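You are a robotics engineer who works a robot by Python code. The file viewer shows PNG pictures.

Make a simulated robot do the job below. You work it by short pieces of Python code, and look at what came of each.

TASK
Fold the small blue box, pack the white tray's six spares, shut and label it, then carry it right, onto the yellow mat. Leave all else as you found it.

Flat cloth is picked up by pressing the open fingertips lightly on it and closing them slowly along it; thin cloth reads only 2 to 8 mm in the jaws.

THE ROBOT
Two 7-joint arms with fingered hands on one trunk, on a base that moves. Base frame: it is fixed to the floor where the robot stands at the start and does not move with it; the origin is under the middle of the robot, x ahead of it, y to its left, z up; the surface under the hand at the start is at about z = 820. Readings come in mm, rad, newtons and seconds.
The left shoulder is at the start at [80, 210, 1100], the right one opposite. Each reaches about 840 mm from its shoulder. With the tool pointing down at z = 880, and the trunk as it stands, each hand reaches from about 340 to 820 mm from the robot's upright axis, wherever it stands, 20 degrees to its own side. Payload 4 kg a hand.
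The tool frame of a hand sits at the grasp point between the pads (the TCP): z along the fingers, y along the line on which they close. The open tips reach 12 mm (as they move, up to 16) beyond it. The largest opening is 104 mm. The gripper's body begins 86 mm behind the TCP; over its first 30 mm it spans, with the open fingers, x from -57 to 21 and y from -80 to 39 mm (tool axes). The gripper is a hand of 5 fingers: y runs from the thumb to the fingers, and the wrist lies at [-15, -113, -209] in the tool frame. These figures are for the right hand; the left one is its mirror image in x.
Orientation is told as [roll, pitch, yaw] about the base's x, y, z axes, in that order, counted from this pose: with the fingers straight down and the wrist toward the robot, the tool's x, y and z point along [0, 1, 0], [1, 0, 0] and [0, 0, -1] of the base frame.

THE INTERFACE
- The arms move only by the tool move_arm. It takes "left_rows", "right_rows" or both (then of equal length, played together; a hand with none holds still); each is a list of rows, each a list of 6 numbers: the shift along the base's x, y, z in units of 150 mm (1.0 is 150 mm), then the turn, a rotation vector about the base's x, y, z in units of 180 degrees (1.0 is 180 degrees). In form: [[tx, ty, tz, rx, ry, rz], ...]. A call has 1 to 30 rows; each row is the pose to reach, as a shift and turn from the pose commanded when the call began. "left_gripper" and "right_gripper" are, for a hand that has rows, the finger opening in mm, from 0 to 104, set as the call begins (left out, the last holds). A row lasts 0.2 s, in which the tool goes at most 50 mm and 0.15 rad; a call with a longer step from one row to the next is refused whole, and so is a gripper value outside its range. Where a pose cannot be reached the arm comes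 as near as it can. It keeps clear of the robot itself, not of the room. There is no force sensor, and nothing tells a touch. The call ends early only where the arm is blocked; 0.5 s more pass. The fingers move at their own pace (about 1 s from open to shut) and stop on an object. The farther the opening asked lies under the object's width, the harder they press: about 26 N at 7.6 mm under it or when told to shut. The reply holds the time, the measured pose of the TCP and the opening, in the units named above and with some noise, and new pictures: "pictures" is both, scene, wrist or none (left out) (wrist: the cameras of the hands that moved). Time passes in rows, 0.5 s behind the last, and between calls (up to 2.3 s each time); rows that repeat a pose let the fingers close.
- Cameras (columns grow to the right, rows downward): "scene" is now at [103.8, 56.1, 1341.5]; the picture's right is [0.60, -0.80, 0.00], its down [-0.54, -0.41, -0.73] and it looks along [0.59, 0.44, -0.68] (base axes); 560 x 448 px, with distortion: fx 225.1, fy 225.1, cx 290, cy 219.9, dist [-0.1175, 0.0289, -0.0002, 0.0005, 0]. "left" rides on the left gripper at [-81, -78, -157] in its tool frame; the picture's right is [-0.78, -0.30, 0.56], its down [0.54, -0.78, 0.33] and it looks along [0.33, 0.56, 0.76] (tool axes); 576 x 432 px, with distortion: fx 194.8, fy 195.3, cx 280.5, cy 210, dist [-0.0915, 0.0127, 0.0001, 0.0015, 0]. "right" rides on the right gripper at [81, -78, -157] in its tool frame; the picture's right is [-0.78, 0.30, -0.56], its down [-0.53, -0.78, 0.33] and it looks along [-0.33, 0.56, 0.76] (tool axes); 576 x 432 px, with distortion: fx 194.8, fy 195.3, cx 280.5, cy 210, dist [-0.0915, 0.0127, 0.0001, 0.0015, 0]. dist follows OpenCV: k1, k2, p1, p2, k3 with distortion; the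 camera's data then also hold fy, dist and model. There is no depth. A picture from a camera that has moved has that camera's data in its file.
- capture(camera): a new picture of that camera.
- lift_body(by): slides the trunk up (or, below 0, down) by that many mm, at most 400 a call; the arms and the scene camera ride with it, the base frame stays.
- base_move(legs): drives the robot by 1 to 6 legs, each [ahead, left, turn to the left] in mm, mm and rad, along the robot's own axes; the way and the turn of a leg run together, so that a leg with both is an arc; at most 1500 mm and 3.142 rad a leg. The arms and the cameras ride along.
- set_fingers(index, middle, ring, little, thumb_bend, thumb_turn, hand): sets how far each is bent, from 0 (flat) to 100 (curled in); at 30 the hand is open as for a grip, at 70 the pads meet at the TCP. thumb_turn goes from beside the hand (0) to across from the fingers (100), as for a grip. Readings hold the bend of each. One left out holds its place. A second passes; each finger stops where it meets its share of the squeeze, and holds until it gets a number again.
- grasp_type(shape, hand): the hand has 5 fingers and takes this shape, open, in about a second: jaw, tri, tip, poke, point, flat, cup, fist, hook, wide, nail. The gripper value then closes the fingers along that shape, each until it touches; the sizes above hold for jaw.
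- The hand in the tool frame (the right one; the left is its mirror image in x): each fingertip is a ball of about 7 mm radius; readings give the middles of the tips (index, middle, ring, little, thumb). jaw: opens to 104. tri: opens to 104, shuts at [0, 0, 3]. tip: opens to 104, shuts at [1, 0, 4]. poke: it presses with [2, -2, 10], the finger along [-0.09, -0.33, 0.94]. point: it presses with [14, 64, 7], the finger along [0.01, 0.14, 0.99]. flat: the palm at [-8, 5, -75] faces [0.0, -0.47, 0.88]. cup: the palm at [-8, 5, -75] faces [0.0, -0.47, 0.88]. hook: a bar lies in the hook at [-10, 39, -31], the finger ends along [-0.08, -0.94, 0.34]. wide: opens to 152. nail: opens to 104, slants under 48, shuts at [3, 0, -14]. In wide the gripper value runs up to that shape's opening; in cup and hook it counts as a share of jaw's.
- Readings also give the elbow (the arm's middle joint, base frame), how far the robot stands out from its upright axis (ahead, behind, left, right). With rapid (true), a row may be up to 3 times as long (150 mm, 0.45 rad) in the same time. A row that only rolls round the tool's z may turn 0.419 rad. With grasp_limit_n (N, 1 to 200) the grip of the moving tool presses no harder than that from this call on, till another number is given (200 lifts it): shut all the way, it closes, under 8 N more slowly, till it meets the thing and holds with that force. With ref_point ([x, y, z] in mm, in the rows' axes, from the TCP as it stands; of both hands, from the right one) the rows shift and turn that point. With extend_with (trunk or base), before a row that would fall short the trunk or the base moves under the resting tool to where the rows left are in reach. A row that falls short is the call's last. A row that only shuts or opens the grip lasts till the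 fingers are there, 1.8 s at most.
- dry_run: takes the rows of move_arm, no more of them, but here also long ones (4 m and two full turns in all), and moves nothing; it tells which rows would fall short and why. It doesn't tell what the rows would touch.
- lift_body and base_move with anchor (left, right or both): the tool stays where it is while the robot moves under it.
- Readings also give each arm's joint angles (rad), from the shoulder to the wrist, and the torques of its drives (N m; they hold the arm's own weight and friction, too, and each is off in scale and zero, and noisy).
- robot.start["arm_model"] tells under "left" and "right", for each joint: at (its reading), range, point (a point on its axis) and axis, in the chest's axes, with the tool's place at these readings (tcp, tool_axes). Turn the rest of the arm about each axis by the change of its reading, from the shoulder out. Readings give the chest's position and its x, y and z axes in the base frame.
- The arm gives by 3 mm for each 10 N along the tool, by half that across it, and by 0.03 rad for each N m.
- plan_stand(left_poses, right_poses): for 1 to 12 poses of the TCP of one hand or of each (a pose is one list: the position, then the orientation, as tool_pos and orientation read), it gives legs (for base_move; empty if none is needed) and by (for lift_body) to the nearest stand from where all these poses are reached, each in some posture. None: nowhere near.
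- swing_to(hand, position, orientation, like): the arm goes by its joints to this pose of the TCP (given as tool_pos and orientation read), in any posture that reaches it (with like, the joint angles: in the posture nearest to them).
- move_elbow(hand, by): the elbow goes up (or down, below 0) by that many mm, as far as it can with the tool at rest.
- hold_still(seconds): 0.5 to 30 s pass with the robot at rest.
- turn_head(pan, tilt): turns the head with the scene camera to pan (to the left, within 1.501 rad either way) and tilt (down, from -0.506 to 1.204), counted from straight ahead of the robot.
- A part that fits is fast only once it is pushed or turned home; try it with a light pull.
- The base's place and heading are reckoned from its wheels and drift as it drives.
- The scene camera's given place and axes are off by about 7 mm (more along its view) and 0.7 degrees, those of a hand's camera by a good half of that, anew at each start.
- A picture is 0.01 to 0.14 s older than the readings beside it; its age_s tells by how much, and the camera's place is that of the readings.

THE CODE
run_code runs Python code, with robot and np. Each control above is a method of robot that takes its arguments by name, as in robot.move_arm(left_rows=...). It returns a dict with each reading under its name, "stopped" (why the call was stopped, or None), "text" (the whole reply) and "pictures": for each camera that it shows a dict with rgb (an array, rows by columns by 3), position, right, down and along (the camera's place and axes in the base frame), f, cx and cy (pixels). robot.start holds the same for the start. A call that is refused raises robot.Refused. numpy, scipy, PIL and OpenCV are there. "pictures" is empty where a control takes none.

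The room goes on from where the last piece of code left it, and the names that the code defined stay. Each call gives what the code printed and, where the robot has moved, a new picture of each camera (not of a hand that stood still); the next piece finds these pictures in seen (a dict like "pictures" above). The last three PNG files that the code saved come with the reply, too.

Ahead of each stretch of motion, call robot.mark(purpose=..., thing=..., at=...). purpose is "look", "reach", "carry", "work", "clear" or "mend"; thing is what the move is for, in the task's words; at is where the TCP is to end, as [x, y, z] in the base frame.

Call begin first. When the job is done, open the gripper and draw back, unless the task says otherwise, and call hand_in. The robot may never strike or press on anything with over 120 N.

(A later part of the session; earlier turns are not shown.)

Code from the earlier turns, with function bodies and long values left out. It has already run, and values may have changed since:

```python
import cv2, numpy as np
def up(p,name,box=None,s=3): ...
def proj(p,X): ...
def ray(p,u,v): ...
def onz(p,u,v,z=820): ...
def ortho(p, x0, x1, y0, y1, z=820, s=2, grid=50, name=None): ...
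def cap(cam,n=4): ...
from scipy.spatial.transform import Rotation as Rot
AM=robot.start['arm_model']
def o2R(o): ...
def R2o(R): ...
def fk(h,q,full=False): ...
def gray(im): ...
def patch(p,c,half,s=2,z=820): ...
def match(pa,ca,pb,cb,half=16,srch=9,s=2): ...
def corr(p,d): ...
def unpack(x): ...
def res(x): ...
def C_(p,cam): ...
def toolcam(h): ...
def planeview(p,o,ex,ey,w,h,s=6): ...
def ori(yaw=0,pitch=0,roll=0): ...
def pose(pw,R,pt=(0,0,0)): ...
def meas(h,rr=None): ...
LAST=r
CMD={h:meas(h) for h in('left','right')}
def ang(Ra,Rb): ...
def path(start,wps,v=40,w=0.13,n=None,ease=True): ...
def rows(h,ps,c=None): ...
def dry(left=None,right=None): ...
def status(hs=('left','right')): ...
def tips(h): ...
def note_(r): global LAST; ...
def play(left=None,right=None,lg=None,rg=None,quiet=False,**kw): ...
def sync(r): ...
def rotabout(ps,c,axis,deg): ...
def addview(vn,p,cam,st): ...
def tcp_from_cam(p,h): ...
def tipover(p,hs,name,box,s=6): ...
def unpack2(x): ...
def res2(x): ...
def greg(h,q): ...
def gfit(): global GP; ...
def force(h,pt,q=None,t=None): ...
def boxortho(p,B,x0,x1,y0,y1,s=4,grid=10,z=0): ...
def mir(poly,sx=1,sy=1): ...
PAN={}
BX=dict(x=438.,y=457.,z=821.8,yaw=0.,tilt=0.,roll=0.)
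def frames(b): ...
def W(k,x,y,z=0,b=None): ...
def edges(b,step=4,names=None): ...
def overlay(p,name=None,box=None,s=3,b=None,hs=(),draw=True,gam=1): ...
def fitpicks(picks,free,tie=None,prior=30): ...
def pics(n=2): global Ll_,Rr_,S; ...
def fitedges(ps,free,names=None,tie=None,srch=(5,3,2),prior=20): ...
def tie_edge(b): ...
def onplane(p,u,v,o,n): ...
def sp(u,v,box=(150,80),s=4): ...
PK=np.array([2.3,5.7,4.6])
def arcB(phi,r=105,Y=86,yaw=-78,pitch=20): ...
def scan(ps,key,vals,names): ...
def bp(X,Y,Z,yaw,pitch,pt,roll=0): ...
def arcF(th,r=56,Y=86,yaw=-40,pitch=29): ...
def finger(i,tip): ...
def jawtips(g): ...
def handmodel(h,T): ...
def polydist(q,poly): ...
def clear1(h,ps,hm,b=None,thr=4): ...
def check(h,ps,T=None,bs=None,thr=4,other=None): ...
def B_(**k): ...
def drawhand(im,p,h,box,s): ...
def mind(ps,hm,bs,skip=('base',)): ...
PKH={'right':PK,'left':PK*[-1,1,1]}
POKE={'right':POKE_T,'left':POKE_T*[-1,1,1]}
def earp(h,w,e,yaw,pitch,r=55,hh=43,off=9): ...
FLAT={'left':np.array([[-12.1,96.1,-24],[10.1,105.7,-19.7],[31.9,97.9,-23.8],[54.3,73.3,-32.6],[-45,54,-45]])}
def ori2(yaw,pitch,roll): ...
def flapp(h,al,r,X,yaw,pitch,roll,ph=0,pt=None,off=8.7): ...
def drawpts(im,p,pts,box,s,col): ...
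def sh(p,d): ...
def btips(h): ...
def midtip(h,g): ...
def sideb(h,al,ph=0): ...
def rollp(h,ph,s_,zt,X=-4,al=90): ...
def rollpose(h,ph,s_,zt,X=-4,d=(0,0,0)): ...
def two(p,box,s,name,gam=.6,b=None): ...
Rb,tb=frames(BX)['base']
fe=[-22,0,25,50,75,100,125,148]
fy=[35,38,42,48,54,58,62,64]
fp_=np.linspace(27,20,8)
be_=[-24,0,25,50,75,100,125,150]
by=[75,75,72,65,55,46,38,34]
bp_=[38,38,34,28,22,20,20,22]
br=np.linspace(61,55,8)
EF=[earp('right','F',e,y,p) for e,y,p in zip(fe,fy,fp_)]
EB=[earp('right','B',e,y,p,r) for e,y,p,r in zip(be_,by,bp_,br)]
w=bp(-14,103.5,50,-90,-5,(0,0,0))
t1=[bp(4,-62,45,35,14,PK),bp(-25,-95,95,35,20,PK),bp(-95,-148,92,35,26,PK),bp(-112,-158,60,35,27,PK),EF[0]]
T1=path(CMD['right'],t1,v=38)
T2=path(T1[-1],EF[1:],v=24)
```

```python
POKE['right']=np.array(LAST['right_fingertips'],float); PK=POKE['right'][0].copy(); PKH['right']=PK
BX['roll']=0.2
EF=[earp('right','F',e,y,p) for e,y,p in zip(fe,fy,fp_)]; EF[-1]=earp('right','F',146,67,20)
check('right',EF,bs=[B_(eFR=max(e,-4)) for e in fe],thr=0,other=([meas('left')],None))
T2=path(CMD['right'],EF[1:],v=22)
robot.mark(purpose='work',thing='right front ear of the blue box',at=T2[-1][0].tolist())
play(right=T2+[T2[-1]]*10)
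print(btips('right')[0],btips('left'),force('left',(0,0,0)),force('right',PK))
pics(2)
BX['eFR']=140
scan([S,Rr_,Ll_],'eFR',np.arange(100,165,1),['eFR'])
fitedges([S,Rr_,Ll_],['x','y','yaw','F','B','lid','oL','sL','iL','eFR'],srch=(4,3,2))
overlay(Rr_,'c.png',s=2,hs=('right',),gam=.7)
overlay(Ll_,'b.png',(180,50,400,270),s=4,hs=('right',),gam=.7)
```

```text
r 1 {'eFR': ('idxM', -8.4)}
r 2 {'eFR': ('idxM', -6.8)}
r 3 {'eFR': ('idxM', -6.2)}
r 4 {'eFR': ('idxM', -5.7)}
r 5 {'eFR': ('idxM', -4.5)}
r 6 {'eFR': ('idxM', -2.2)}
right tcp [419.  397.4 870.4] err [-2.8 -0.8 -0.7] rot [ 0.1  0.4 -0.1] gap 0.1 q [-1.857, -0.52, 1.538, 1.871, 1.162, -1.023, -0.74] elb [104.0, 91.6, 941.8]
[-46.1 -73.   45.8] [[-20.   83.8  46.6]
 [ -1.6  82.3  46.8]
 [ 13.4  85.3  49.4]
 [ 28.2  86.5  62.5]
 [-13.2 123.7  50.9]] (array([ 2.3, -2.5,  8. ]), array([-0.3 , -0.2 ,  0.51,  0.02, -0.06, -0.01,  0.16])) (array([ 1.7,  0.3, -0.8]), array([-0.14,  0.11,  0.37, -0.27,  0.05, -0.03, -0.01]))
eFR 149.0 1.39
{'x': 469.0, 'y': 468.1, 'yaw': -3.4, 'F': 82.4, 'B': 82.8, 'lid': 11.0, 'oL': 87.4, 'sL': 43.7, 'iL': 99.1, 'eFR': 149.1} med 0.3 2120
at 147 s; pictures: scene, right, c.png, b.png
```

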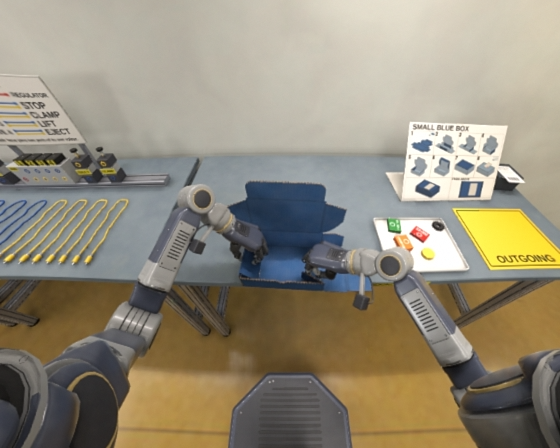

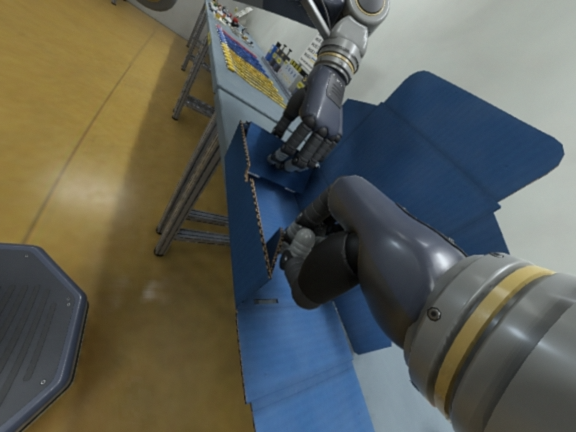

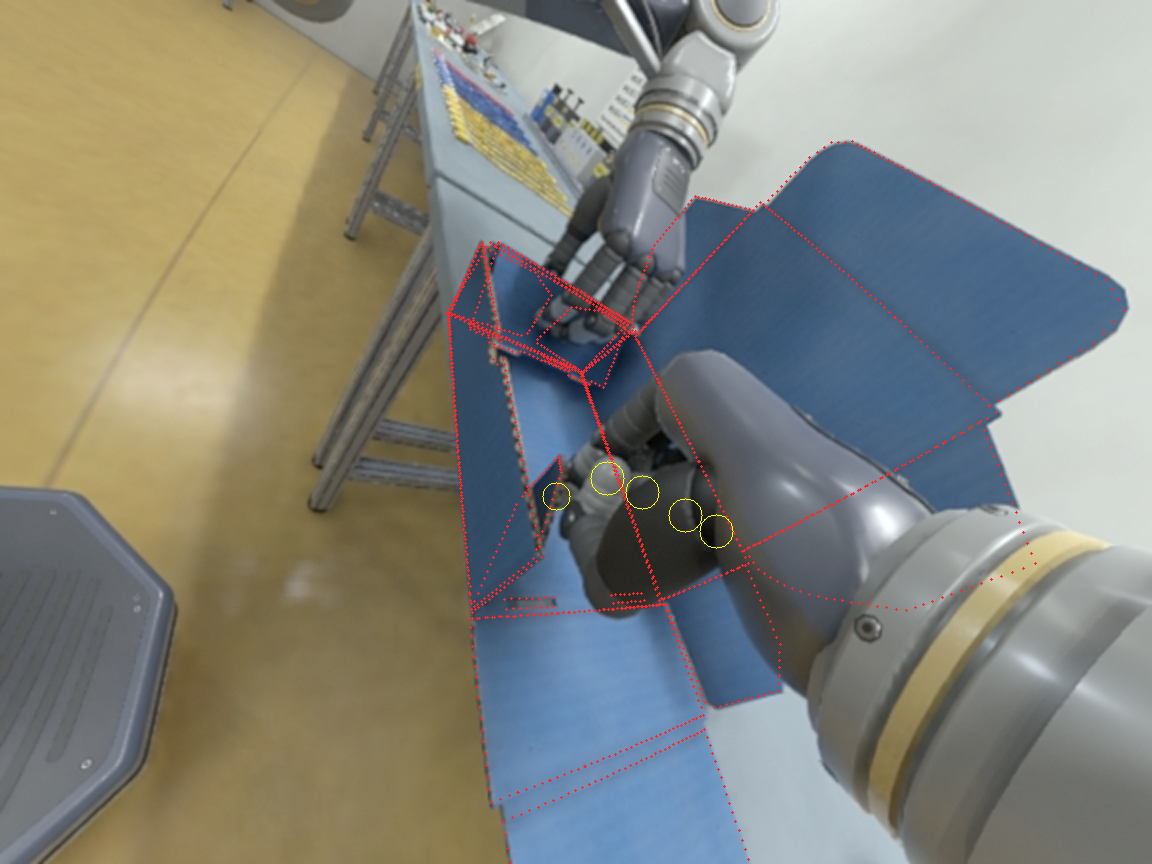

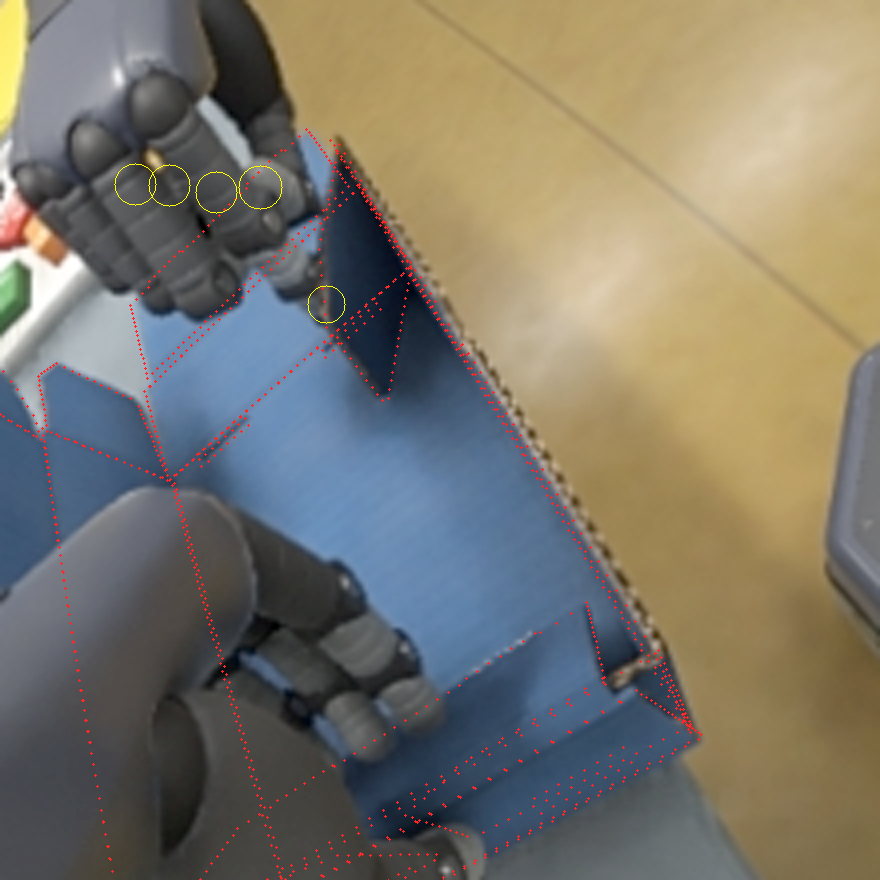

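```python
BX['eFR']=82
EB=[earp('right','B',e,y,p,r,off=12) for e,y,p,r in zip(be_,by,bp_,br)]; EB[-1]=earp('right','B',150,34,22,55)
t3=[bp(-32,-85,85,67,22,PK),bp(15,-155,92,70,30,PK),bp(62,-203,62,74,37,PK),bp(103,-198,42,75,38,PK),EB[0]]
T3=path(CMD['right'],t3,v=38)
check('right',T3,bs=[B_(eFR=149)]*2+[BX]*20,thr=8,other=([meas('left')],None))
T4=path(T3[-1],EB[1:],v=22)
print('arc'); check('right',EB,bs=[B_(eBR=max(e,-6)) for e in be_],thr=8,other=([meas('left')],None))
print(len(T3),len(T4)); dry(right=T3+T4)
```

```text
r 8 {'eBR': ('thP', 7.5)}
arc
r 1 {'eBR': ('idxM', 0.4)}
r 2 {'eBR': ('idxM', -1.2)}
r 3 {'eBR': ('idxM', -3.1)}
r 4 {'eBR': ('idxM', -4.9)}
r 5 {'eFR': ('thP', 7.4), 'eBR': ('idxM', -5.7)}
r 6 {'eBR': ('idxM', -5.4)}
r 7 {'lid': ('midP', 5.7), 'eBR': ('idxM', -5.4)}
9 11
right hand would fall short: row 1, 2, 5, 6, 7, 8, 9, 10, 11, 12, 13, 14, 18, 19, 20 (row 1: joint 1 at its end (1 is at the shoulder); short by 29.0 mm and 0.017 rad; another posture of the arm reaches the last pose; with extend_with the robot looks for a place from which the rows are in reach)
right fingertips at the last pose, as now bent (base frame): [[509.0, 395.0, 869.0], [496.0, 375.0, 914.0], [499.0, 357.0, 920.0], [501.0, 345.0, 925.0], [490.0, 389.0, 908.0]]
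at 147 s; pictures: scene
```

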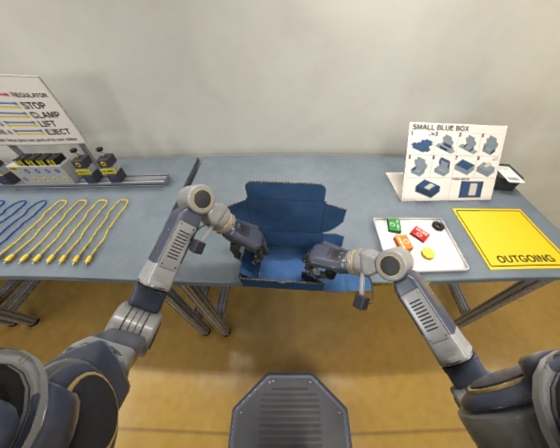

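```python
print([k for k in LAST if not k.startswith(('left','right'))])
print({k:LAST[k] for k in LAST if 'chest' in k})
def chest(r=None):
    r=r or LAST; ks=[k for k in r if 'chest' in k]
    pos=[np.array(r[k],float) for k in ks if np.array(r[k]).shape==(3,) and np.linalg.norm(r[k])>10][0]
    ax=[np.array(r[k],float) for k in ks if np.array(r[k]).shape==(3,) and np.linalg.norm(r[k])<10]
    if len(ax)!=3: ax=[np.array(r[k],float) for k in ks if np.array(r[k]).size==9][0].reshape(3,3)
    return pos,np.array(ax).T
def jac(h,q):
    p,R,pts,ax=fk(h,q,True); return np.vstack([np.cross(ax,p-pts).T/300,ax.T]),p,R,pts
def ik(h,q,pz,ch=None,null=0,it=30):
    c,Rc=ch or chest(); tp=Rc.T@(pz[0]-c); tR=Rc.T@pz[1]; q=np.array(q,float)
    for i in range(it):
        J,p,R,pts=jac(h,q); e=np.r_[(tp-p)/300,Rot.from_matrix(tR@R.T).as_rotvec()]
        if np.linalg.norm(e)<1e-4: break
        d=J.T@np.linalg.solve(J@J.T+1e-4*np.eye(6),e); q+=d*min(1,.4/np.abs(d).max())
    return q,np.linalg.norm(e)
def margin(h,q):
    r=np.array(AM[h]['range']); return np.minimum(q-r[:,0],r[:,1]-q)
def selfmotion(h,q,pz,n=30,st=.15,ch=None):
    c,Rc=ch or chest(); out=[]; q0,_=ik(h,q,pz,ch)
    for sg in(-1,1):
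        q=q0.copy(); prev=None; o=[]
        for i in range(n):
            J,p,R,pts=jac(h,q); v=np.linalg.svd(J)[2][-1]
            v=v*np.sign(v@prev) if prev is not None else v*sg*np.sign(v[np.abs(v).argmax()])
            prev=v; q,e=ik(h,q+st*v,pz,ch); o.append((q.copy(),Rc@fk(h,q,True)[2][3]+c))
        out=o[::-1]+[(q0,Rc@fk(h,q0,True)[2][3]+c)] if sg<0 else out+o
    return out
for q,e in selfmotion('right',LAST['right_joint angles'],meas('right'),n=14,st=.25):
    print(q.round(2),e.round(0),margin('right',q).min().round(2))
```

```text
['stopped', 'text', 'time_s', 'trunk travel left (down, up)', 'robot x, y, heading', 'stands out', 'chest position', 'chest axes', 'head pan, tilt', 'pictures']
{'chest position': [-0.1, 451.0, 1201.1], 'chest axes': [[1.0, 0.003, -0.0017], [-0.003, 1.0, 0.0007], [0.0017, -0.0007, 1.0]]}
[-2.25 -1.49  0.93  1.87  2.92 -0.01 -1.65] [ 255.   -4. 1187.] -0.38
[-2.25 -1.49  0.93  1.87  2.74 -0.01 -1.48] [ 254.   -5. 1186.] -0.38
[-2.24 -1.48  0.93  1.87  2.56 -0.01 -1.3 ] [ 254.   -5. 1186.] -0.38
[-2.24 -1.48  0.93  1.87  2.38 -0.01 -1.13] [ 254.   -5. 1185.] -0.38
[-2.24 -1.48  0.93  1.87  2.21 -0.01 -0.95] [ 253.   -5. 1184.] -0.37
[-2.24 -1.48  0.94  1.87  2.03 -0.02 -0.78] [ 252.   -6. 1183.] -0.37
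[-2.23 -1.47  0.94  1.87  1.85 -0.03 -0.6 ] [ 250.   -7. 1180.] -0.36
[-2.21 -1.44  0.97  1.87  1.68 -0.06 -0.46] [ 245.  -10. 1171.] -0.34
[-2.17 -1.38  1.01  1.87  1.59 -0.13 -0.42] [ 234.  -14. 1154.] -0.31
[-2.1  -1.25  1.1   1.87  1.5  -0.28 -0.44] [ 209.  -18. 1115.] -0.23
[-2.03 -1.11  1.19  1.87  1.43 -0.43 -0.49] [ 184.  -13. 1074.] -0.16
[-1.97 -0.97  1.27  1.87  1.36 -0.58 -0.54] [ 159.    2. 1035.] -0.1
[-1.92 -0.82  1.36  1.87  1.3  -0.73 -0.6 ] [137.  24. 998.] -0.05
[-1.88 -0.67  1.44  1.87  1.23 -0.88 -0.67] [118.  55. 966.] -0.01
[-1.86 -0.52  1.53  1.87  1.16 -1.02 -0.74] [102.  92. 940.] 0.01
[-1.87 -0.37  1.65  1.87  1.08 -1.15 -0.81] [ 91. 131. 920.] 0.0
[-1.92 -0.25  1.79  1.87  1.02 -1.25 -0.87] [ 85. 166. 909.] -0.06
[-2.04 -0.18  1.96  1.87  0.97 -1.32 -0.92] [ 83. 191. 904.] -0.17
[-2.18 -0.13  2.14  1.87  0.94 -1.36 -0.95] [ 82. 206. 902.] -0.32
[-2.35 -0.11  2.33  1.87  0.92 -1.39 -0.97] [ 82. 216. 901.] -0.48
[-2.51 -0.09  2.51  1.87  0.91 -1.4  -0.98] [ 81. 223. 900.] -0.65
[-2.68 -0.08  2.69  1.87  0.9  -1.42 -0.99] [ 81. 229. 900.] -0.81
[-2.85 -0.08  2.87  1.87  0.89 -1.43 -1.  ] [ 82. 234. 900.] -0.99
[-3.02 -0.08  3.05  1.87  0.88 -1.44 -1.01] [ 82. 238. 900.] -1.16
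[-3.2  -0.08  3.23  1.87  0.87 -1.45 -1.02] [ 82. 242. 900.] -1.33
[-3.37 -0.08  3.42  1.87  0.86 -1.46 -1.03] [ 82. 246. 900.] -1.5
[-3.54 -0.08  3.6   1.87  0.85 -1.47 -1.04] [ 82. 251. 900.] -1.67
[-3.71 -0.09  3.78  1.87  0.84 -1.48 -1.05] [ 82. 257. 900.] -1.84
[-3.88 -0.11  3.96  1.87  0.82 -1.5  -1.06] [ 83. 264. 901.] -2.01
at 147 s; pictures: none, as the robot has not moved
```

```python
def dryt(left=None,right=None):
    kw={}; n=max(len(left or []),len(right or []))
    if left: kw['left_rows']=rows('left',left+[left[-1]]*(n-len(left)))
    if right: kw['right_rows']=rows('right',right+[right[-1]]*(n-len(right)))
    try: return robot.dry_run(**kw)['text'].split('\n')[0][:170]
    except robot.Refused as e: return 'refused '+str(e)
for y1,p1 in((60,22),(45,22),(30,20),(45,35),(30,35),(15,25)):
  for X2,Y2 in((15,-155),(40,-140),(-10,-180)):
    t=[bp(-40,-82,88,(67+y1)/2-4,(20+p1)/2,PK),bp(X2,Y2,100,y1,p1,PK),bp(66,-203,68,(y1+75)/2,(p1+38)/2,PK),bp(103,-198,42,72,38,PK),EB[0]]
    T=path(CMD['right'],t,v=38)
    print(y1,p1,X2,Y2,len(T),dryt(right=T))
```

```text
60 22 15 -155 9 right hand would fall short: row 5, 6, 7, 8, 9 (row 5: joint 1 at its end (1 is at the shoulder); short by 9.0 mm and 0.017 rad; another posture of the arm reaches the la
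60 22 40 -140 10 right hand would fall short: row 3, 4, 5, 6, 7, 8, 9, 10 (row 3: joint 1 at its end (1 is at the shoulder); short by 10.0 mm and 0.0 rad; another posture of the arm reach
60 22 -10 -180 10 right hand would fall short: row 7, 8, 9, 10 (row 7: joint 1 at its end (1 is at the shoulder); short by 25.0 mm and 0.052 rad; another posture of the arm reaches the las
45 22 15 -155 12 right hand would fall short: row 9, 10, 11, 12 (row 9: joint 1 at its end (1 is at the shoulder); short by 21.0 mm and 0.122 rad; another posture of the arm reaches the l
45 22 40 -140 12 right hand would fall short: row 5, 6, 9, 10, 11, 12 (row 5: joint 1 at its end (1 is at the shoulder); short by 23.0 mm and 0.017 rad; another posture of the arm reaches
45 22 -10 -180 12 right hand would fall short: row 9, 10, 11, 12 (row 9: joint 1 at its end (1 is at the shoulder); short by 21.0 mm and 0.105 rad; another posture of the arm reaches the l
30 20 15 -155 15 right hand would fall short: row 11, 12, 13, 14, 15 (row 11: joint 1 at its end (1 is at the shoulder); short by 6.0 mm and 0.052 rad; another posture of the arm reaches 
30 20 40 -140 15 right hand would fall short: row 6, 7, 11, 12, 13, 14, 15 (row 6: joint 1 at its end (1 is at the shoulder); short by 28.0 mm and 0.052 rad; another posture of the arm re
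30 20 -10 -180 15 right hand would fall short: row 11, 12, 13, 14, 15 (row 11: joint 1 at its end (1 is at the shoulder); short by 6.0 mm and 0.035 rad; another posture of the arm reaches 
45 35 15 -155 11 right hand would fall short: row 8, 9, 10, 11 (row 8: joint 1 at its end (1 is at the shoulder); short by 7.0 mm and 0.035 rad; another posture of the arm reaches the las
45 35 40 -140 11 right hand would fall short: row 8, 9, 10, 11 (row 8: joint 1 at its end (1 is at the shoulder); short by 5.0 mm and 0.017 rad; another posture of the arm reaches the las
45 35 -10 -180 12 right hand would fall short: row 9, 10, 11, 12 (row 9: joint 1 at its end (1 is at the shoulder); short by 10.0 mm and 0.035 rad; another posture of the arm reaches the l
30 35 15 -155 14 right hand would fall short: row 11, 12, 13, 14 (row 11: joint 1 at its end (1 is at the shoulder); short by 12.0 mm and 0.087 rad; another posture of the arm reaches the
30 35 40 -140 15 right hand would fall short: row 12, 13, 14, 15 (row 12: joint 1 at its end (1 is at the shoulder); short by 12.0 mm and 0.087 rad; another posture of the arm reaches the
30 35 -10 -180 15 right hand would fall short: row 12, 13, 14, 15 (row 12: joint 1 at its end (1 is at the shoulder); short by 14.0 mm and 0.105 rad; another posture of the arm reaches the
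15 25 15 -155 19 right hand would fall short: row 15, 16, 17, 18, 19 (row 15: joint 1 at its end (1 is at the shoulder); short by 4.0 mm and 0.052 rad; another posture of the arm reaches 
15 25 40 -140 19 every row is in reach
15 25 -10 -180 19 right hand would fall short: row 15, 16, 17, 18, 19 (row 15: joint 1 at its end (1 is at the shoulder); short by 5.0 mm and 0.052 rad; another posture of the arm reaches
at 147 s; pictures: scene
```

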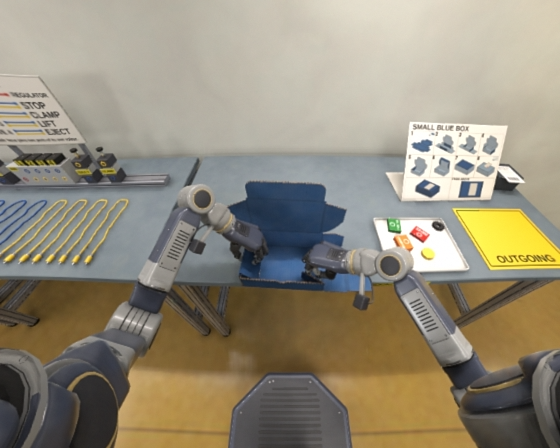

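```python
hm=handmodel('right',POKE['right'])
for y in(45,55,65,75):
    for p in(25,32,38):
        o=[]
        for e in(-24,0,25):
            q=earp('right','B',e,y,p,61,off=12); o.append(round(mind(q,hm,[B_(eBR=max(e,-6))],skip=('base','eBR','oR','sR','iR')),1))
        q=earp('right','B',-24,y,p,61,off=12)
        print(y,p,o,clear1('right',earp('right','B',0,y,p,61,off=12),hm,B_(eBR=0),3))
for y1,p1,X2,Y2 in((15,25,40,-140),(22,25,40,-140),(22,32,40,-135),(30,30,40,-120),(22,25,20,-120),(30,35,30,-100),(20,35,20,-130),(15,25,25,-135)):
    t=[bp(-40,-82,88,(67+y1)/2-4,(20+p1)/2,PK),bp(X2,Y2,100,y1,p1,PK),bp(66,-203,68,(y1+62)/2,(p1+36)/2,PK),bp(103,-198,42,60,36,PK),earp('right','B',-24,62,36,61,off=12)]
    T=path(CMD['right'],t,v=38,w=.14)
    print(y1,p1,X2,Y2,len(T),round(min(mind(q,hm,[BX],skip=('base','eFR','F')) for q in T),1),dryt(right=T)[:70])
```

```text
45 25 [np.float64(7.6), np.float64(6.4), np.float64(14.9)] {'eBR': ('idxTIP', 3.0)}
45 32 [np.float64(10.3), np.float64(13.3), np.float64(19.3)] {'eBR': ('idxTIP', 3.0)}
45 38 [np.float64(15.3), np.float64(19.8), np.float64(23.0)] {'eBR': ('idxTIP', 3.0)}
55 25 [np.float64(11.4), np.float64(8.1), np.float64(15.5)] {'eBR': ('idxTIP', 3.0)}
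55 32 [np.float64(15.3), np.float64(15.5), np.float64(19.6)] {'eBR': ('idxTIP', 3.0)}
55 38 [np.float64(20.2), np.float64(21.7), np.float64(22.6)] {'eBR': ('idxM', 2.5)}
65 25 [np.float64(15.2), np.float64(9.7), np.float64(13.8)] {'eBR': ('idxTIP', 3.0)}
65 32 [np.float64(20.2), np.float64(17.6), np.float64(17.5)] {'eBR': ('idxM', 2.2)}
65 38 [np.float64(24.5), np.float64(22.5), np.float64(20.6)] {'eBR': ('idxM', 1.7)}
75 25 [np.float64(19.0), np.float64(11.2), np.float64(12.0)] {'eBR': ('idxM', 1.6)}
75 32 [np.float64(24.4), np.float64(19.4), np.float64(15.4)] {'eBR': ('idxM', 1.1)}
75 38 [np.float64(28.8), np.float64(22.7), np.float64(18.6)] {'eBR': ('idxM', 0.9)}
15 25 40 -140 16 0.9 every row is in reach
22 25 40 -140 14 0.9 every row is in reach
22 32 40 -135 14 0.9 every row is in reach
30 30 40 -120 12 0.2 every row is in reach
22 25 20 -120 14 0.9 every row is in reach
30 35 30 -100 13 0.9 every row is in reach
20 35 20 -130 14 0.9 right hand would fall short: row 12, 13, 14 (row 12: joint 1 at its en
15 25 25 -135 16 0.9 every row is in reach
at 147 s; pictures: scene
```

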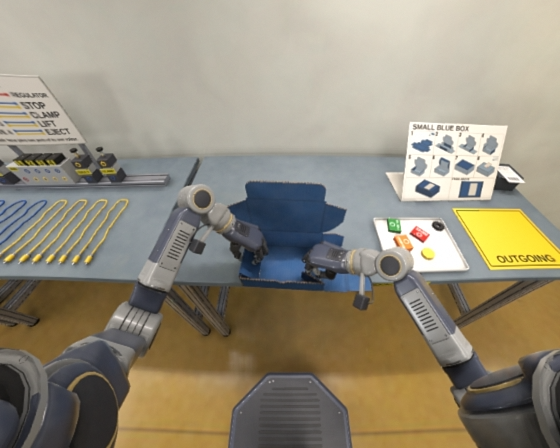

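```python
by=[50,50,50,48,45,41,37,34]; bp_=[37,37,33,28,23,21,21,23]
EB=[earp('right','B',e,y,p,r,off=9.5) for e,y,p,r in zip(be_,by,bp_,br)]
t=[bp(-40,-82,88,48,24,PK),bp(25,-108,104,29,32,PK),bp(45,-175,95,36,35,PK),bp(85,-203,70,44,37,PK),bp(112,-190,50,49,37,PK),EB[0]]
T3=path(CMD['right'],t,v=38,w=.14)
check('right',T3,bs=[B_(eFR=149)]*2+[BX]*20,thr=10,other=([meas('left')],None))
T4=path(T3[-1],EB[1:],v=22)
print('arc'); check('right',EB,bs=[B_(eBR=max(e,-6)) for e in be_],thr=8,other=([meas('left')],None))
print(len(T3),len(T4),dryt(right=T3+T4))
```

```text
r 0 {'eFR': ('idxTIP', 3.9)}
r 11 {'eBR': ('thP', -0.4)}
arc
r 0 {'eBR': ('thP', -1.6)}
r 1 {'eBR': ('idxTIP', -0.3)}
r 2 {'eBR': ('idxM', -1.6)}
r 3 {'eBR': ('idxM', -3.7)}
r 4 {'eBR': ('idxM', -6.1)}
r 5 {'eFR': ('thP', 4.5), 'eBR': ('idxM', -7.4)}
r 6 {'eBR': ('idxM', -6.6)}
r 7 {'lid': ('midP', 6.7), 'eBR': ('idxM', -4.9)}
12 10 right hand would fall short: row 11, 12, 13, 20, 21, 22 (row 11: joint 1 at its end (1 is at the shoulder); short by 16.0 mm and 0.035 rad; another posture of the arm rea
at 147 s; pictures: scene
```

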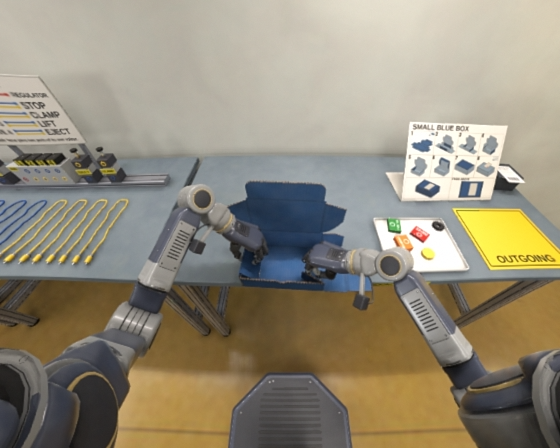

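```python
by=[64,64,62,57,50,43,37,34]; bp_=[36,36,33,28,23,21,21,23]
EB=[earp('right','B',e,y,p,r,off=9.5) for e,y,p,r in zip(be_,by,bp_,br)]
for y1,p1,X2,Y2 in((30,30,40,-120),(28,28,30,-100),(25,28,28,-108),(25,22,22,-110),(35,24,28,-95),(30,22,25,-100)):
    t=[bp(-38,-82,88,(67+y1)/2-2,(20+p1)/2,PK),bp(X2,Y2,100,y1,p1,PK),bp(48,-180,88,y1*.7+19,(p1+36)/2,PK),bp(82,-206,62,y1*.3+45,35,PK),bp(110,-194,42,62,36,PK),EB[0]]
    T3=path(CMD['right'],t,v=38,w=.14); T4=path(T3[-1],EB[1:],v=22)
    print(y1,p1,X2,Y2,len(T3),dryt(right=T3+T4)[:90])
    check('right',T3,bs=[B_(eFR=149)]*2+[BX]*20,thr=7,other=([meas('left')],None))
```

```text
30 30 40 -120 12 right hand would fall short: row 10, 11, 12, 13, 14, 15, 20, 21, 22 (row 10: joint 1 at it
r 0 {'eFR': ('idxTIP', 3.3)}
r 11 {'eBR': ('thP', 2.7)}
28 28 30 -100 13 every row is in reach
r 0 {'eFR': ('idxTIP', 3.7)}
r 12 {'eBR': ('thP', 2.7)}
25 28 28 -108 13 every row is in reach
r 0 {'eFR': ('idxTIP', 3.2)}
r 12 {'eBR': ('thP', 2.7)}
25 22 22 -110 14 right hand would fall short: row 6, 12, 13, 14, 15, 16, 17, 22, 23, 24 (row 6: joint 1 at 
r 0 {'eFR': ('idxTIP', 2.9)}
r 13 {'eBR': ('thP', 2.7)}
35 24 28 -95 12 right hand would fall short: row 5, 10, 11, 12, 13, 14, 15, 20, 21, 22 (row 5: joint 1 at 
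r 0 {'eFR': ('idxTIP', 4.5)}
r 11 {'eBR': ('thP', 2.7)}
30 22 25 -100 13 right hand would fall short: row 5, 6, 11, 12, 13, 14, 15, 16, 21, 22, 23 (row 5: joint 1 
r 0 {'eFR': ('idxTIP', 3.7)}
r 12 {'eBR': ('thP', 2.7)}
at 147 s; pictures: scene
```

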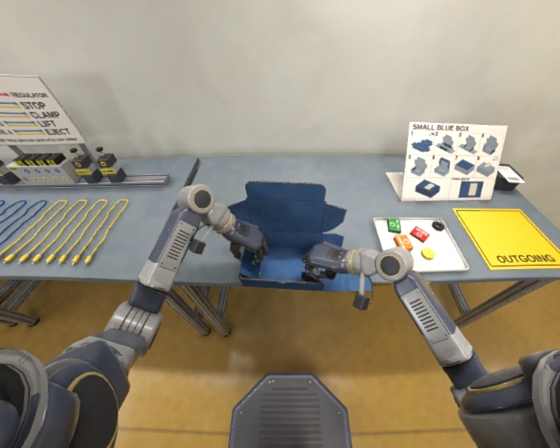

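```python
y1,p1,X2,Y2=24,28,28,-105
t=[bp(-38,-82,88,(67+y1)/2-2,(20+p1)/2,PK),bp(X2,Y2,100,y1,p1,PK),bp(48,-180,88,y1*.7+19,(p1+36)/2,PK),bp(82,-206,62,y1*.3+45,35,PK),bp(110,-194,42,62,36,PK),EB[0]]
T3=path(CMD['right'],t,v=38,w=.14); T4=path(T3[-1],EB[1:],v=22)
s=dryt(right=T3+T4); print(s)
if s.startswith('every'):
    robot.mark(purpose='reach',thing='right back ear of the blue box',at=T3[-1][0].tolist())
    play(right=T3,left=path(CMD['left'],[sh(CMD['left'],[0,-.5,-2])],n=3))
    print(LAST['right_fingertips'][0],btips('right')[0],btips('left'),force('left',(0,0,0)))
    pics(2)
    scan([S,Rr_,Ll_],'eFR',np.arange(60,110,1),['eFR'])
    fitedges([S,Rr_,Ll_],['x','y','yaw','F','B','lid','oL','sL','iL','eFR','eBR'],srch=(4,3,2))
    overlay(Rr_,'c.png',s=2,hs=('right',),gam=.7)
    overlay(S,'a.png',(190,160,410,320),s=5,hs=('right',))
```

```text
every row is in reach
left tcp [462.  569.8 872.7] err [ 1.8 -2.2  2.5] rot [-0.1  0.2  0.1] gap 26.7 q [0.545, 0.721, -0.836, 1.471, 1.094, -1.73, -1.114] elb [229.2, 775.2, 964.6]
right tcp [569.8 291.9 863.4] err [-1.7 -1.8  1.6] rot [0.2 0.3 0.1] gap 0.1 q [-0.185, 0.656, 0.979, 1.141, 0.737, -1.716, -1.634] elb [245.2, 290.2, 954.9]
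[3.3, -0.5, 2.6] [ 108.6 -167.4   39.3] [[-18.7  86.5  46.6]
 [ -2.7  83.3  46. ]
 [ 14.2  86.2  48. ]
 [ 28.9  87.3  61.1]
 [-13.1 125.1  49.2]] (array([ 1.1, -1.5,  8.4]), array([-0.38, -0.08,  0.37,  0.04, -0.08, -0.01,  0.19]))
eFR 80.0 1.32
{'x': 469.0, 'y': 467.3, 'yaw': -3.6, 'F': 82.2, 'B': 81.5, 'lid': 12.7, 'oL': 86.7, 'sL': 58.7, 'iL': 86.7, 'eFR': 80.4, 'eBR': -7.7} med 0.3 2448
at 151 s; pictures: scene, right, c.png, a.png
```

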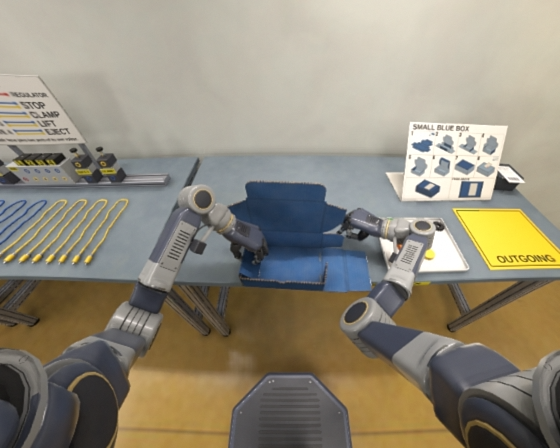

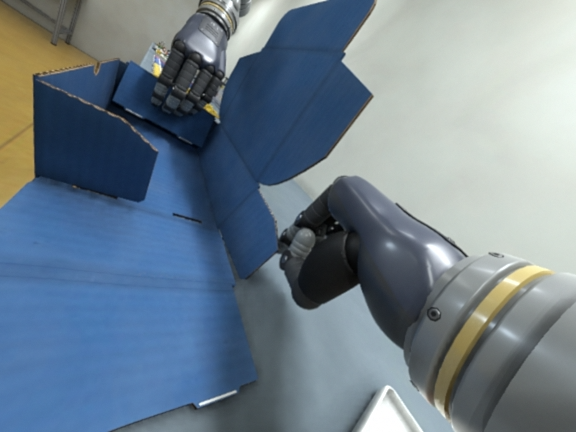

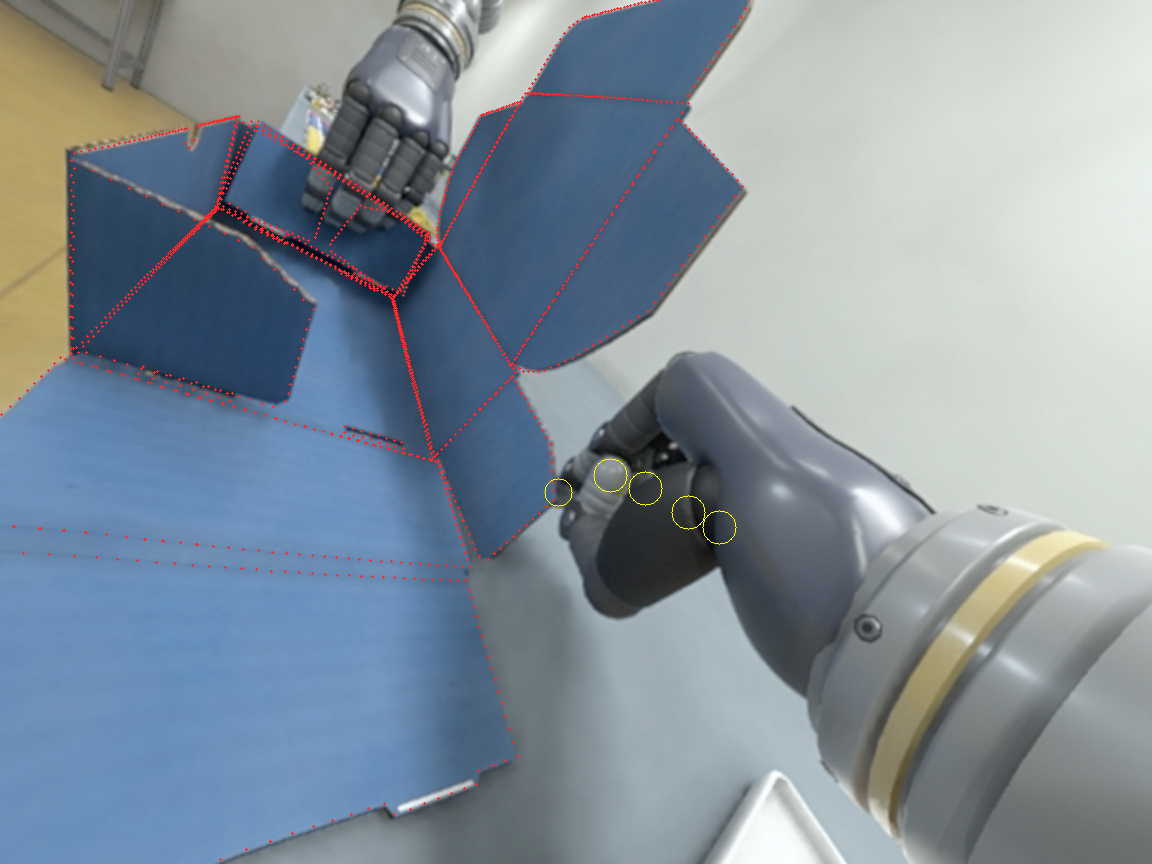

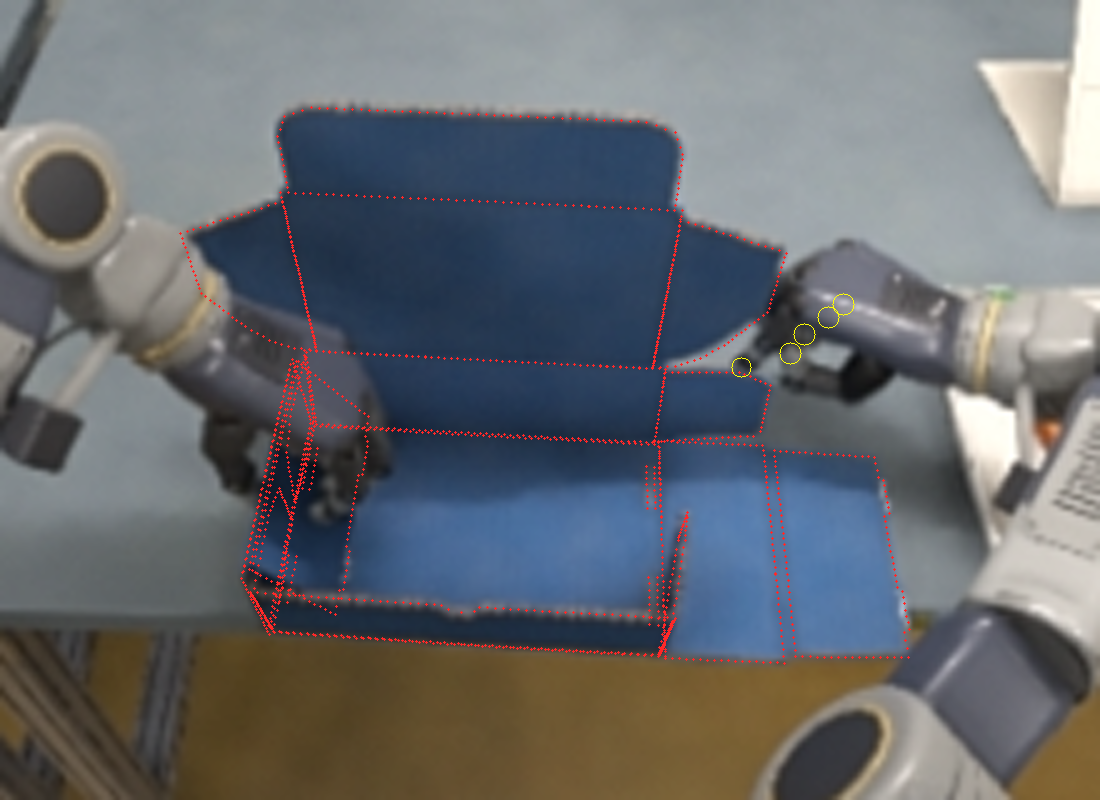

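```python
POKE['right']=np.array(LAST['right_fingertips'],float); PK=POKE['right'][0].copy(); PKH['right']=PK
EB=[earp('right','B',e,y,p,r,off=9.5) for e,y,p,r in zip(be_,by,bp_,br)]
EB[-1]=earp('right','B',148,34,24,55)
check('right',EB,bs=[B_(eBR=max(e,-6)) for e in be_],thr=5,other=([meas('left')],None))
T4=path(CMD['right'],EB[1:],v=22)
robot.mark(purpose='work',thing='right back ear of the blue box',at=T4[-1][0].tolist())
play(right=T4+[T4[-1]]*10)
print(btips('right')[0],btips('left'),force('left',(0,0,0)),force('right',PK))
pics(2)
BX['eBR']=145
scan([S,Rr_,Ll_],'eBR',np.arange(110,170,1),['eBR'])
fitedges([S,Rr_,Ll_],['x','y','yaw','F','B','lid','oL','sL','iL','eFR','eBR'],srch=(4,3,2))
overlay(Rr_,'c.png',s=2,hs=('right',),gam=.7)
overlay(Ll_,'b.png',(180,50,400,270),s=4,hs=('right',),gam=.7)
```

```text
r 0 {'eBR': ('thP', 1.9)}
r 1 {'eBR': ('idxM', -0.5)}
r 2 {'eBR': ('idxM', -2.7)}
r 3 {'eBR': ('idxM', -4.9)}
r 4 {'eBR': ('idxM', -7.0)}
r 5 {'eBR': ('idxM', -8.2)}
r 6 {'eBR': ('idxM', -7.0)}
r 7 {'eBR': ('idxM', -4.8)}
right tcp [509.5 391.2 872.3] err [-1.2  0.   1.1] rot [0.  0.2 0.1] gap 0.1 q [-1.155, 0.141, 1.101, 1.84, 0.414, -0.974, -0.597] elb [76.4, 282.4, 899.5]
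[ 45.7 -70.3  48. ] [[-19.2  87.   45.3]
 [ -3.2  84.1  44.8]
 [ 13.7  87.   46.8]
 [ 28.4  88.1  59.9]
 [-13.8 125.8  48. ]] (array([ 1.5, -1.6,  6.8]), array([-0.26, -0.16,  0.47, -0.06, -0.05, -0.  ,  0.21])) (array([ 2.1,  1.4, -1.3]), array([ 0.02,  0.05, -0.29,  0.1 , -0.06, -0.01, -0.09]))
eBR 143.0 1.21
{'x': 468.6, 'y': 467.2, 'yaw': -3.6, 'F': 81.5, 'B': 81.0, 'lid': 13.5, 'oL': 85.5, 'sL': 54.0, 'iL': 92.2, 'eFR': 81.9, 'eBR': 144.0} med 0.33 1993
at 155 s; pictures: scene, right, c.png, b.png
```

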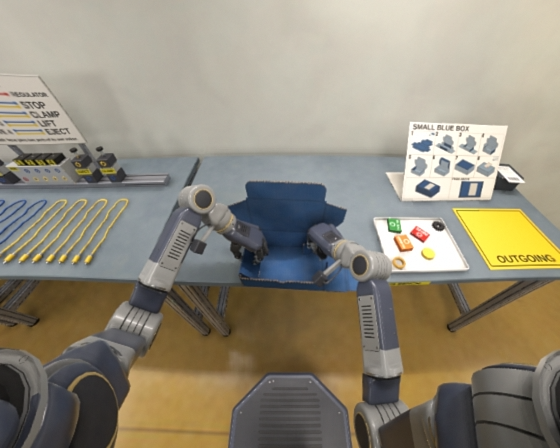

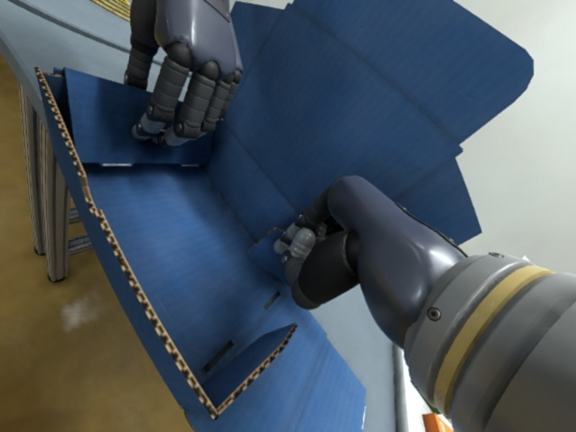

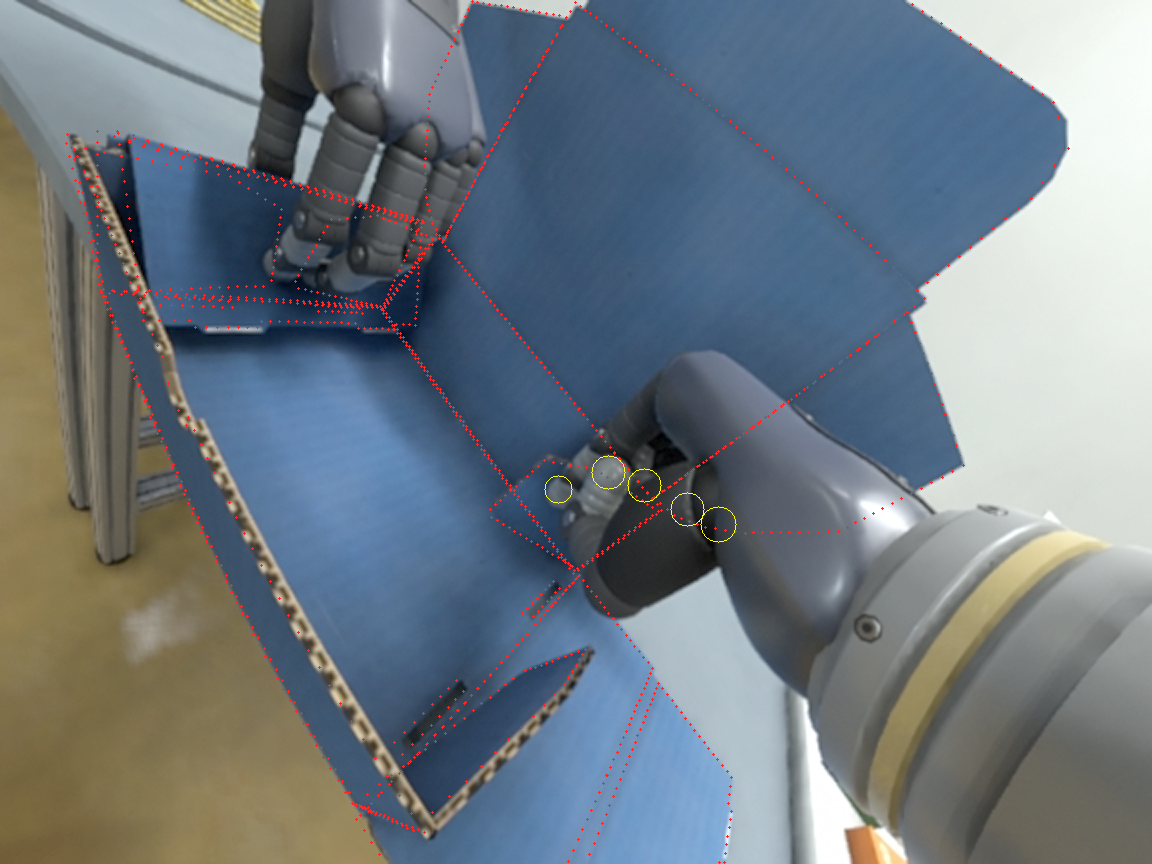

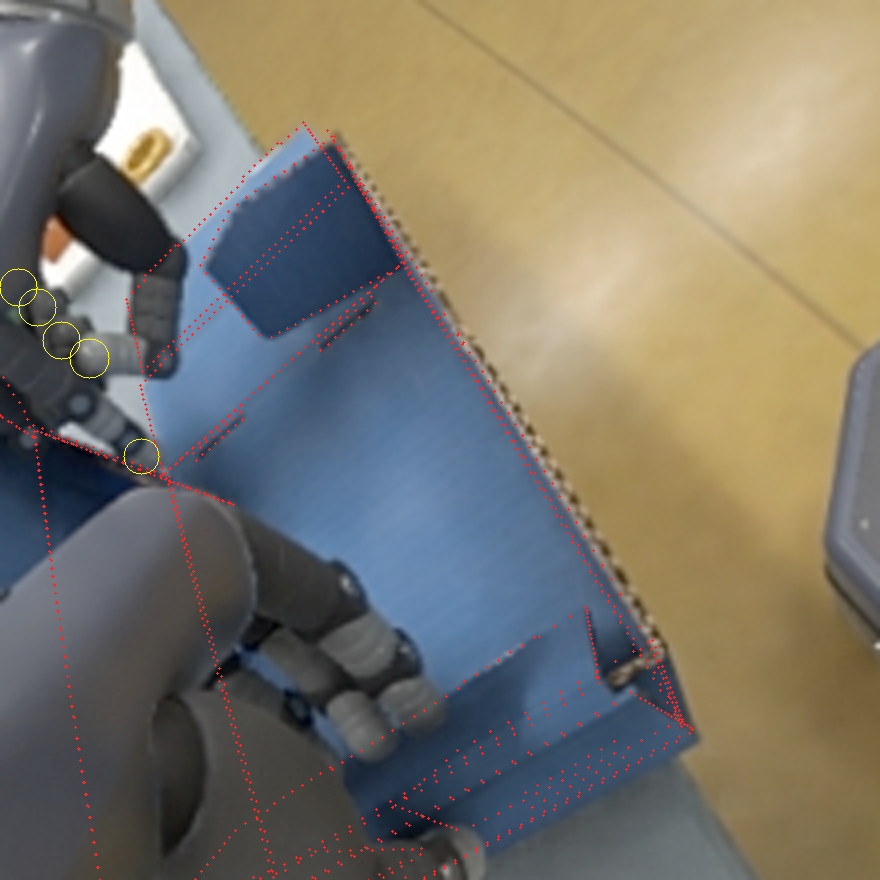

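```python
FLAT['right']=np.array([[-11.8,93.4,-21.0],[11.6,105.2,-18.5],[31.9,98.5,-24.3],[54.2,76.2,-36.1],[-40.2,56.9,-47.1]])*[-1,1,1]
for i in range(4): print(np.round(finger(i,FLAT['right'][i]),0).tolist())
def dense(h,T):
    nm,P_,rad=handmodel(h,T); N=[];Q=[];R=[]
    for i in range(len(nm)):
        N.append(nm[i]);Q.append(P_[i]);R.append(rad[i])
        if i+1<len(nm) and nm[i][:2]==nm[i+1][:2] and np.linalg.norm(P_[i]-P_[i+1])<20:
            for s in(.25,.5,.75): N.append(nm[i]);Q.append(P_[i]*(1-s)+P_[i+1]*s);R.append(rad[i]*(1-s)+rad[i+1]*s)
    return N,np.array(Q),np.array(R)
HF=dense('right',FLAT['right'])
def contacts(ps,hm,b,keys):
    nm,P_,rad=hm; Wp=P_@ps[1].T+ps[0]; Fr=frames(b); Rb,tb=Fr['base']; o={}
    for k in keys:
        R,t=Fr[k]; d=polydist((Wp-t)@R,PAN[k][3])-rad; j=d.argmin(); o[k]=(nm[j],round(float(d[j]),1),((Wp[j]-tb)@Rb).round(0).tolist())
    return o
b0=B_(eFR=82,eBR=78); b1=B_(eFR=82,eBR=78,F=91,B=91)
for yaw,pit,roll,X in((90,32,0,-20),(90,32,-4,-20),(75,32,0,-15),(60,32,0,-10),(50,32,0,-5)):
    for b,z in((b0,76),(b1,70)):
        p=pose(W('base',X,-121,z),ori2(BX['yaw']+yaw,pit,roll),[0,62,-42])
        print(yaw,pit,roll,z,contacts(p,HF,b,['eFR','eBR','F','lid','dR']))
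```

```text
[[7.0, 25.0, -72.0], [9.0, 62.0, -50.0], [11.0, 81.0, -35.0], [12.0, 93.0, -21.0]]
[[-11.0, 25.0, -73.0], [-11.0, 65.0, -46.0], [-11.0, 87.0, -31.0], [-12.0, 105.0, -18.0]]
[[-27.0, 21.0, -73.0], [-29.0, 58.0, -50.0], [-31.0, 79.0, -36.0], [-32.0, 98.0, -24.0]]
[[-42.0, 13.0, -69.0], [-48.0, 44.0, -53.0], [-52.0, 62.0, -43.0], [-54.0, 76.0, -36.0]]
90 32 0 76 {'eFR': ('idxM', 6.8, [-30.0, -116.0, 82.0]), 'eBR': ('litM', 2.2, [31.0, -124.0, 77.0]), 'F': ('thTIP', 22.4, [-60.0, -128.0, 78.0]), 'lid': ('litTIP', 41.8, [34.0, -106.0, 78.0]), 'dR': ('litTIP', 41.7, [34.0, -106.0, 78.0])}
90 32 0 70 {'eFR': ('idxM', 5.7, [-30.0, -116.0, 76.0]), 'eBR': ('litM', 1.3, [32.0, -122.0, 71.0]), 'F': ('thTIP', 12.2, [-60.0, -128.0, 72.0]), 'lid': ('litTIP', 28.4, [34.0, -106.0, 72.0]), 'dR': ('litTIP', 28.4, [34.0, -106.0, 72.0])}
90 32 -4 76 {'eFR': ('idxM', 6.0, [-30.0, -116.0, 81.0]), 'eBR': ('litM', 5.6, [31.0, -124.0, 81.0]), 'F': ('thTIP', 21.5, [-60.0, -128.0, 75.0]), 'lid': ('litTIP', 41.8, [34.0, -106.0, 82.0]), 'dR': ('litTIP', 41.7, [34.0, -106.0, 82.0])}
90 32 -4 70 {'eFR': ('idxM', 5.0, [-30.0, -116.0, 75.0]), 'eBR': ('litM', 4.9, [31.0, -124.0, 75.0]), 'F': ('thTIP', 11.8, [-60.0, -128.0, 69.0]), 'lid': ('litTIP', 27.8, [34.0, -106.0, 76.0]), 'dR': ('litTIP', 27.7, [34.0, -106.0, 76.0])}
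75 32 0 76 {'eFR': ('thTIP', 2.8, [-56.0, -117.0, 78.0]), 'eBR': ('litD', 2.1, [40.0, -124.0, 78.0]), 'F': ('thTIP', 22.8, [-56.0, -117.0, 78.0]), 'lid': ('litTIP', 37.5, [41.0, -120.0, 78.0]), 'dR': ('litTIP', 34.4, [41.0, -120.0, 78.0])}
75 32 0 70 {'eFR': ('thTIP', 0.3, [-56.0, -117.0, 72.0]), 'eBR': ('litTIP', 2.3, [41.0, -120.0, 72.0]), 'F': ('thTIP', 10.2, [-56.0, -117.0, 72.0]), 'lid': ('litTIP', 25.5, [41.0, -120.0, 72.0]), 'dR': ('litTIP', 21.2, [41.0, -120.0, 72.0])}
60 32 0 76 {'eFR': ('thP', 1.4, [-50.0, -120.0, 77.0]), 'eBR': ('ringM', 7.6, [25.0, -121.0, 80.0]), 'F': ('thP', 27.3, [-51.0, -125.0, 77.0]), 'lid': ('ringTIP', 38.0, [38.0, -102.0, 80.0]), 'dR': ('litTIP', 31.0, [45.0, -135.0, 78.0])}
60 32 0 70 {'eFR': ('thD', -0.2, [-50.0, -117.0, 71.0]), 'eBR': ('ringM', 5.0, [25.0, -121.0, 74.0]), 'F': ('thP', 15.3, [-50.0, -120.0, 71.0]), 'lid': ('ringTIP', 24.4, [38.0, -102.0, 74.0]), 'dR': ('litTIP', 18.1, [45.0, -135.0, 72.0])}
50 32 0 76 {'eFR': ('thP', -0.6, [-47.0, -120.0, 76.0]), 'eBR': ('ringM', 4.2, [36.0, -121.0, 80.0]), 'F': ('thP', 28.7, [-50.0, -128.0, 76.0]), 'lid': ('ringTIP', 30.9, [45.0, -111.0, 80.0]), 'dR': ('litTIP', 30.2, [46.0, -144.0, 78.0])}
50 32 0 70 {'eFR': ('thP', -1.5, [-46.0, -118.0, 71.0]), 'eBR': ('ringD', 4.4, [38.0, -119.0, 74.0]), 'F': ('thP', 17.2, [-48.0, -123.0, 70.0]), 'lid': ('ringTIP', 17.8, [45.0, -111.0, 74.0]), 'dR': ('ringTIP', 17.0, [45.0, -111.0, 74.0])}
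at 155 s; pictures: none, as the robot has not moved
```

```python
def pressR(X,z,Y=-122,yaw=90,pit=32,roll=-4): return pose(W('base',X,Y,z),ori2(BX['yaw']+yaw,pit,roll),[0,62,-42])
t=[bp(36,-88,88,44,26,PK),bp(18,-125,92,70,30,PK),pressR(-14,140)]
T5=path(CMD['right'],t,v=38,w=.14)
check('right',T5,bs=[B_(eBR=144)]+[B_(eBR=80)]*20,thr=8,other=([meas('left')],None))
T6=path(T5[-1],[pressR(-19,95),pressR(-20,68)],v=30)
print('flat'); check('right',T6,T=FLAT['right'],bs=[B_(eBR=80)]*20,thr=8,other=([meas('left')],None))
print(len(T5),len(T6),dryt(right=T5+T6))
```

```text
flat
r 2 {'eFR': ('idxM', -0.2), 'eBR': ('litM', -1.8)}
9 3 every row is in reach
at 155 s; pictures: scene
```

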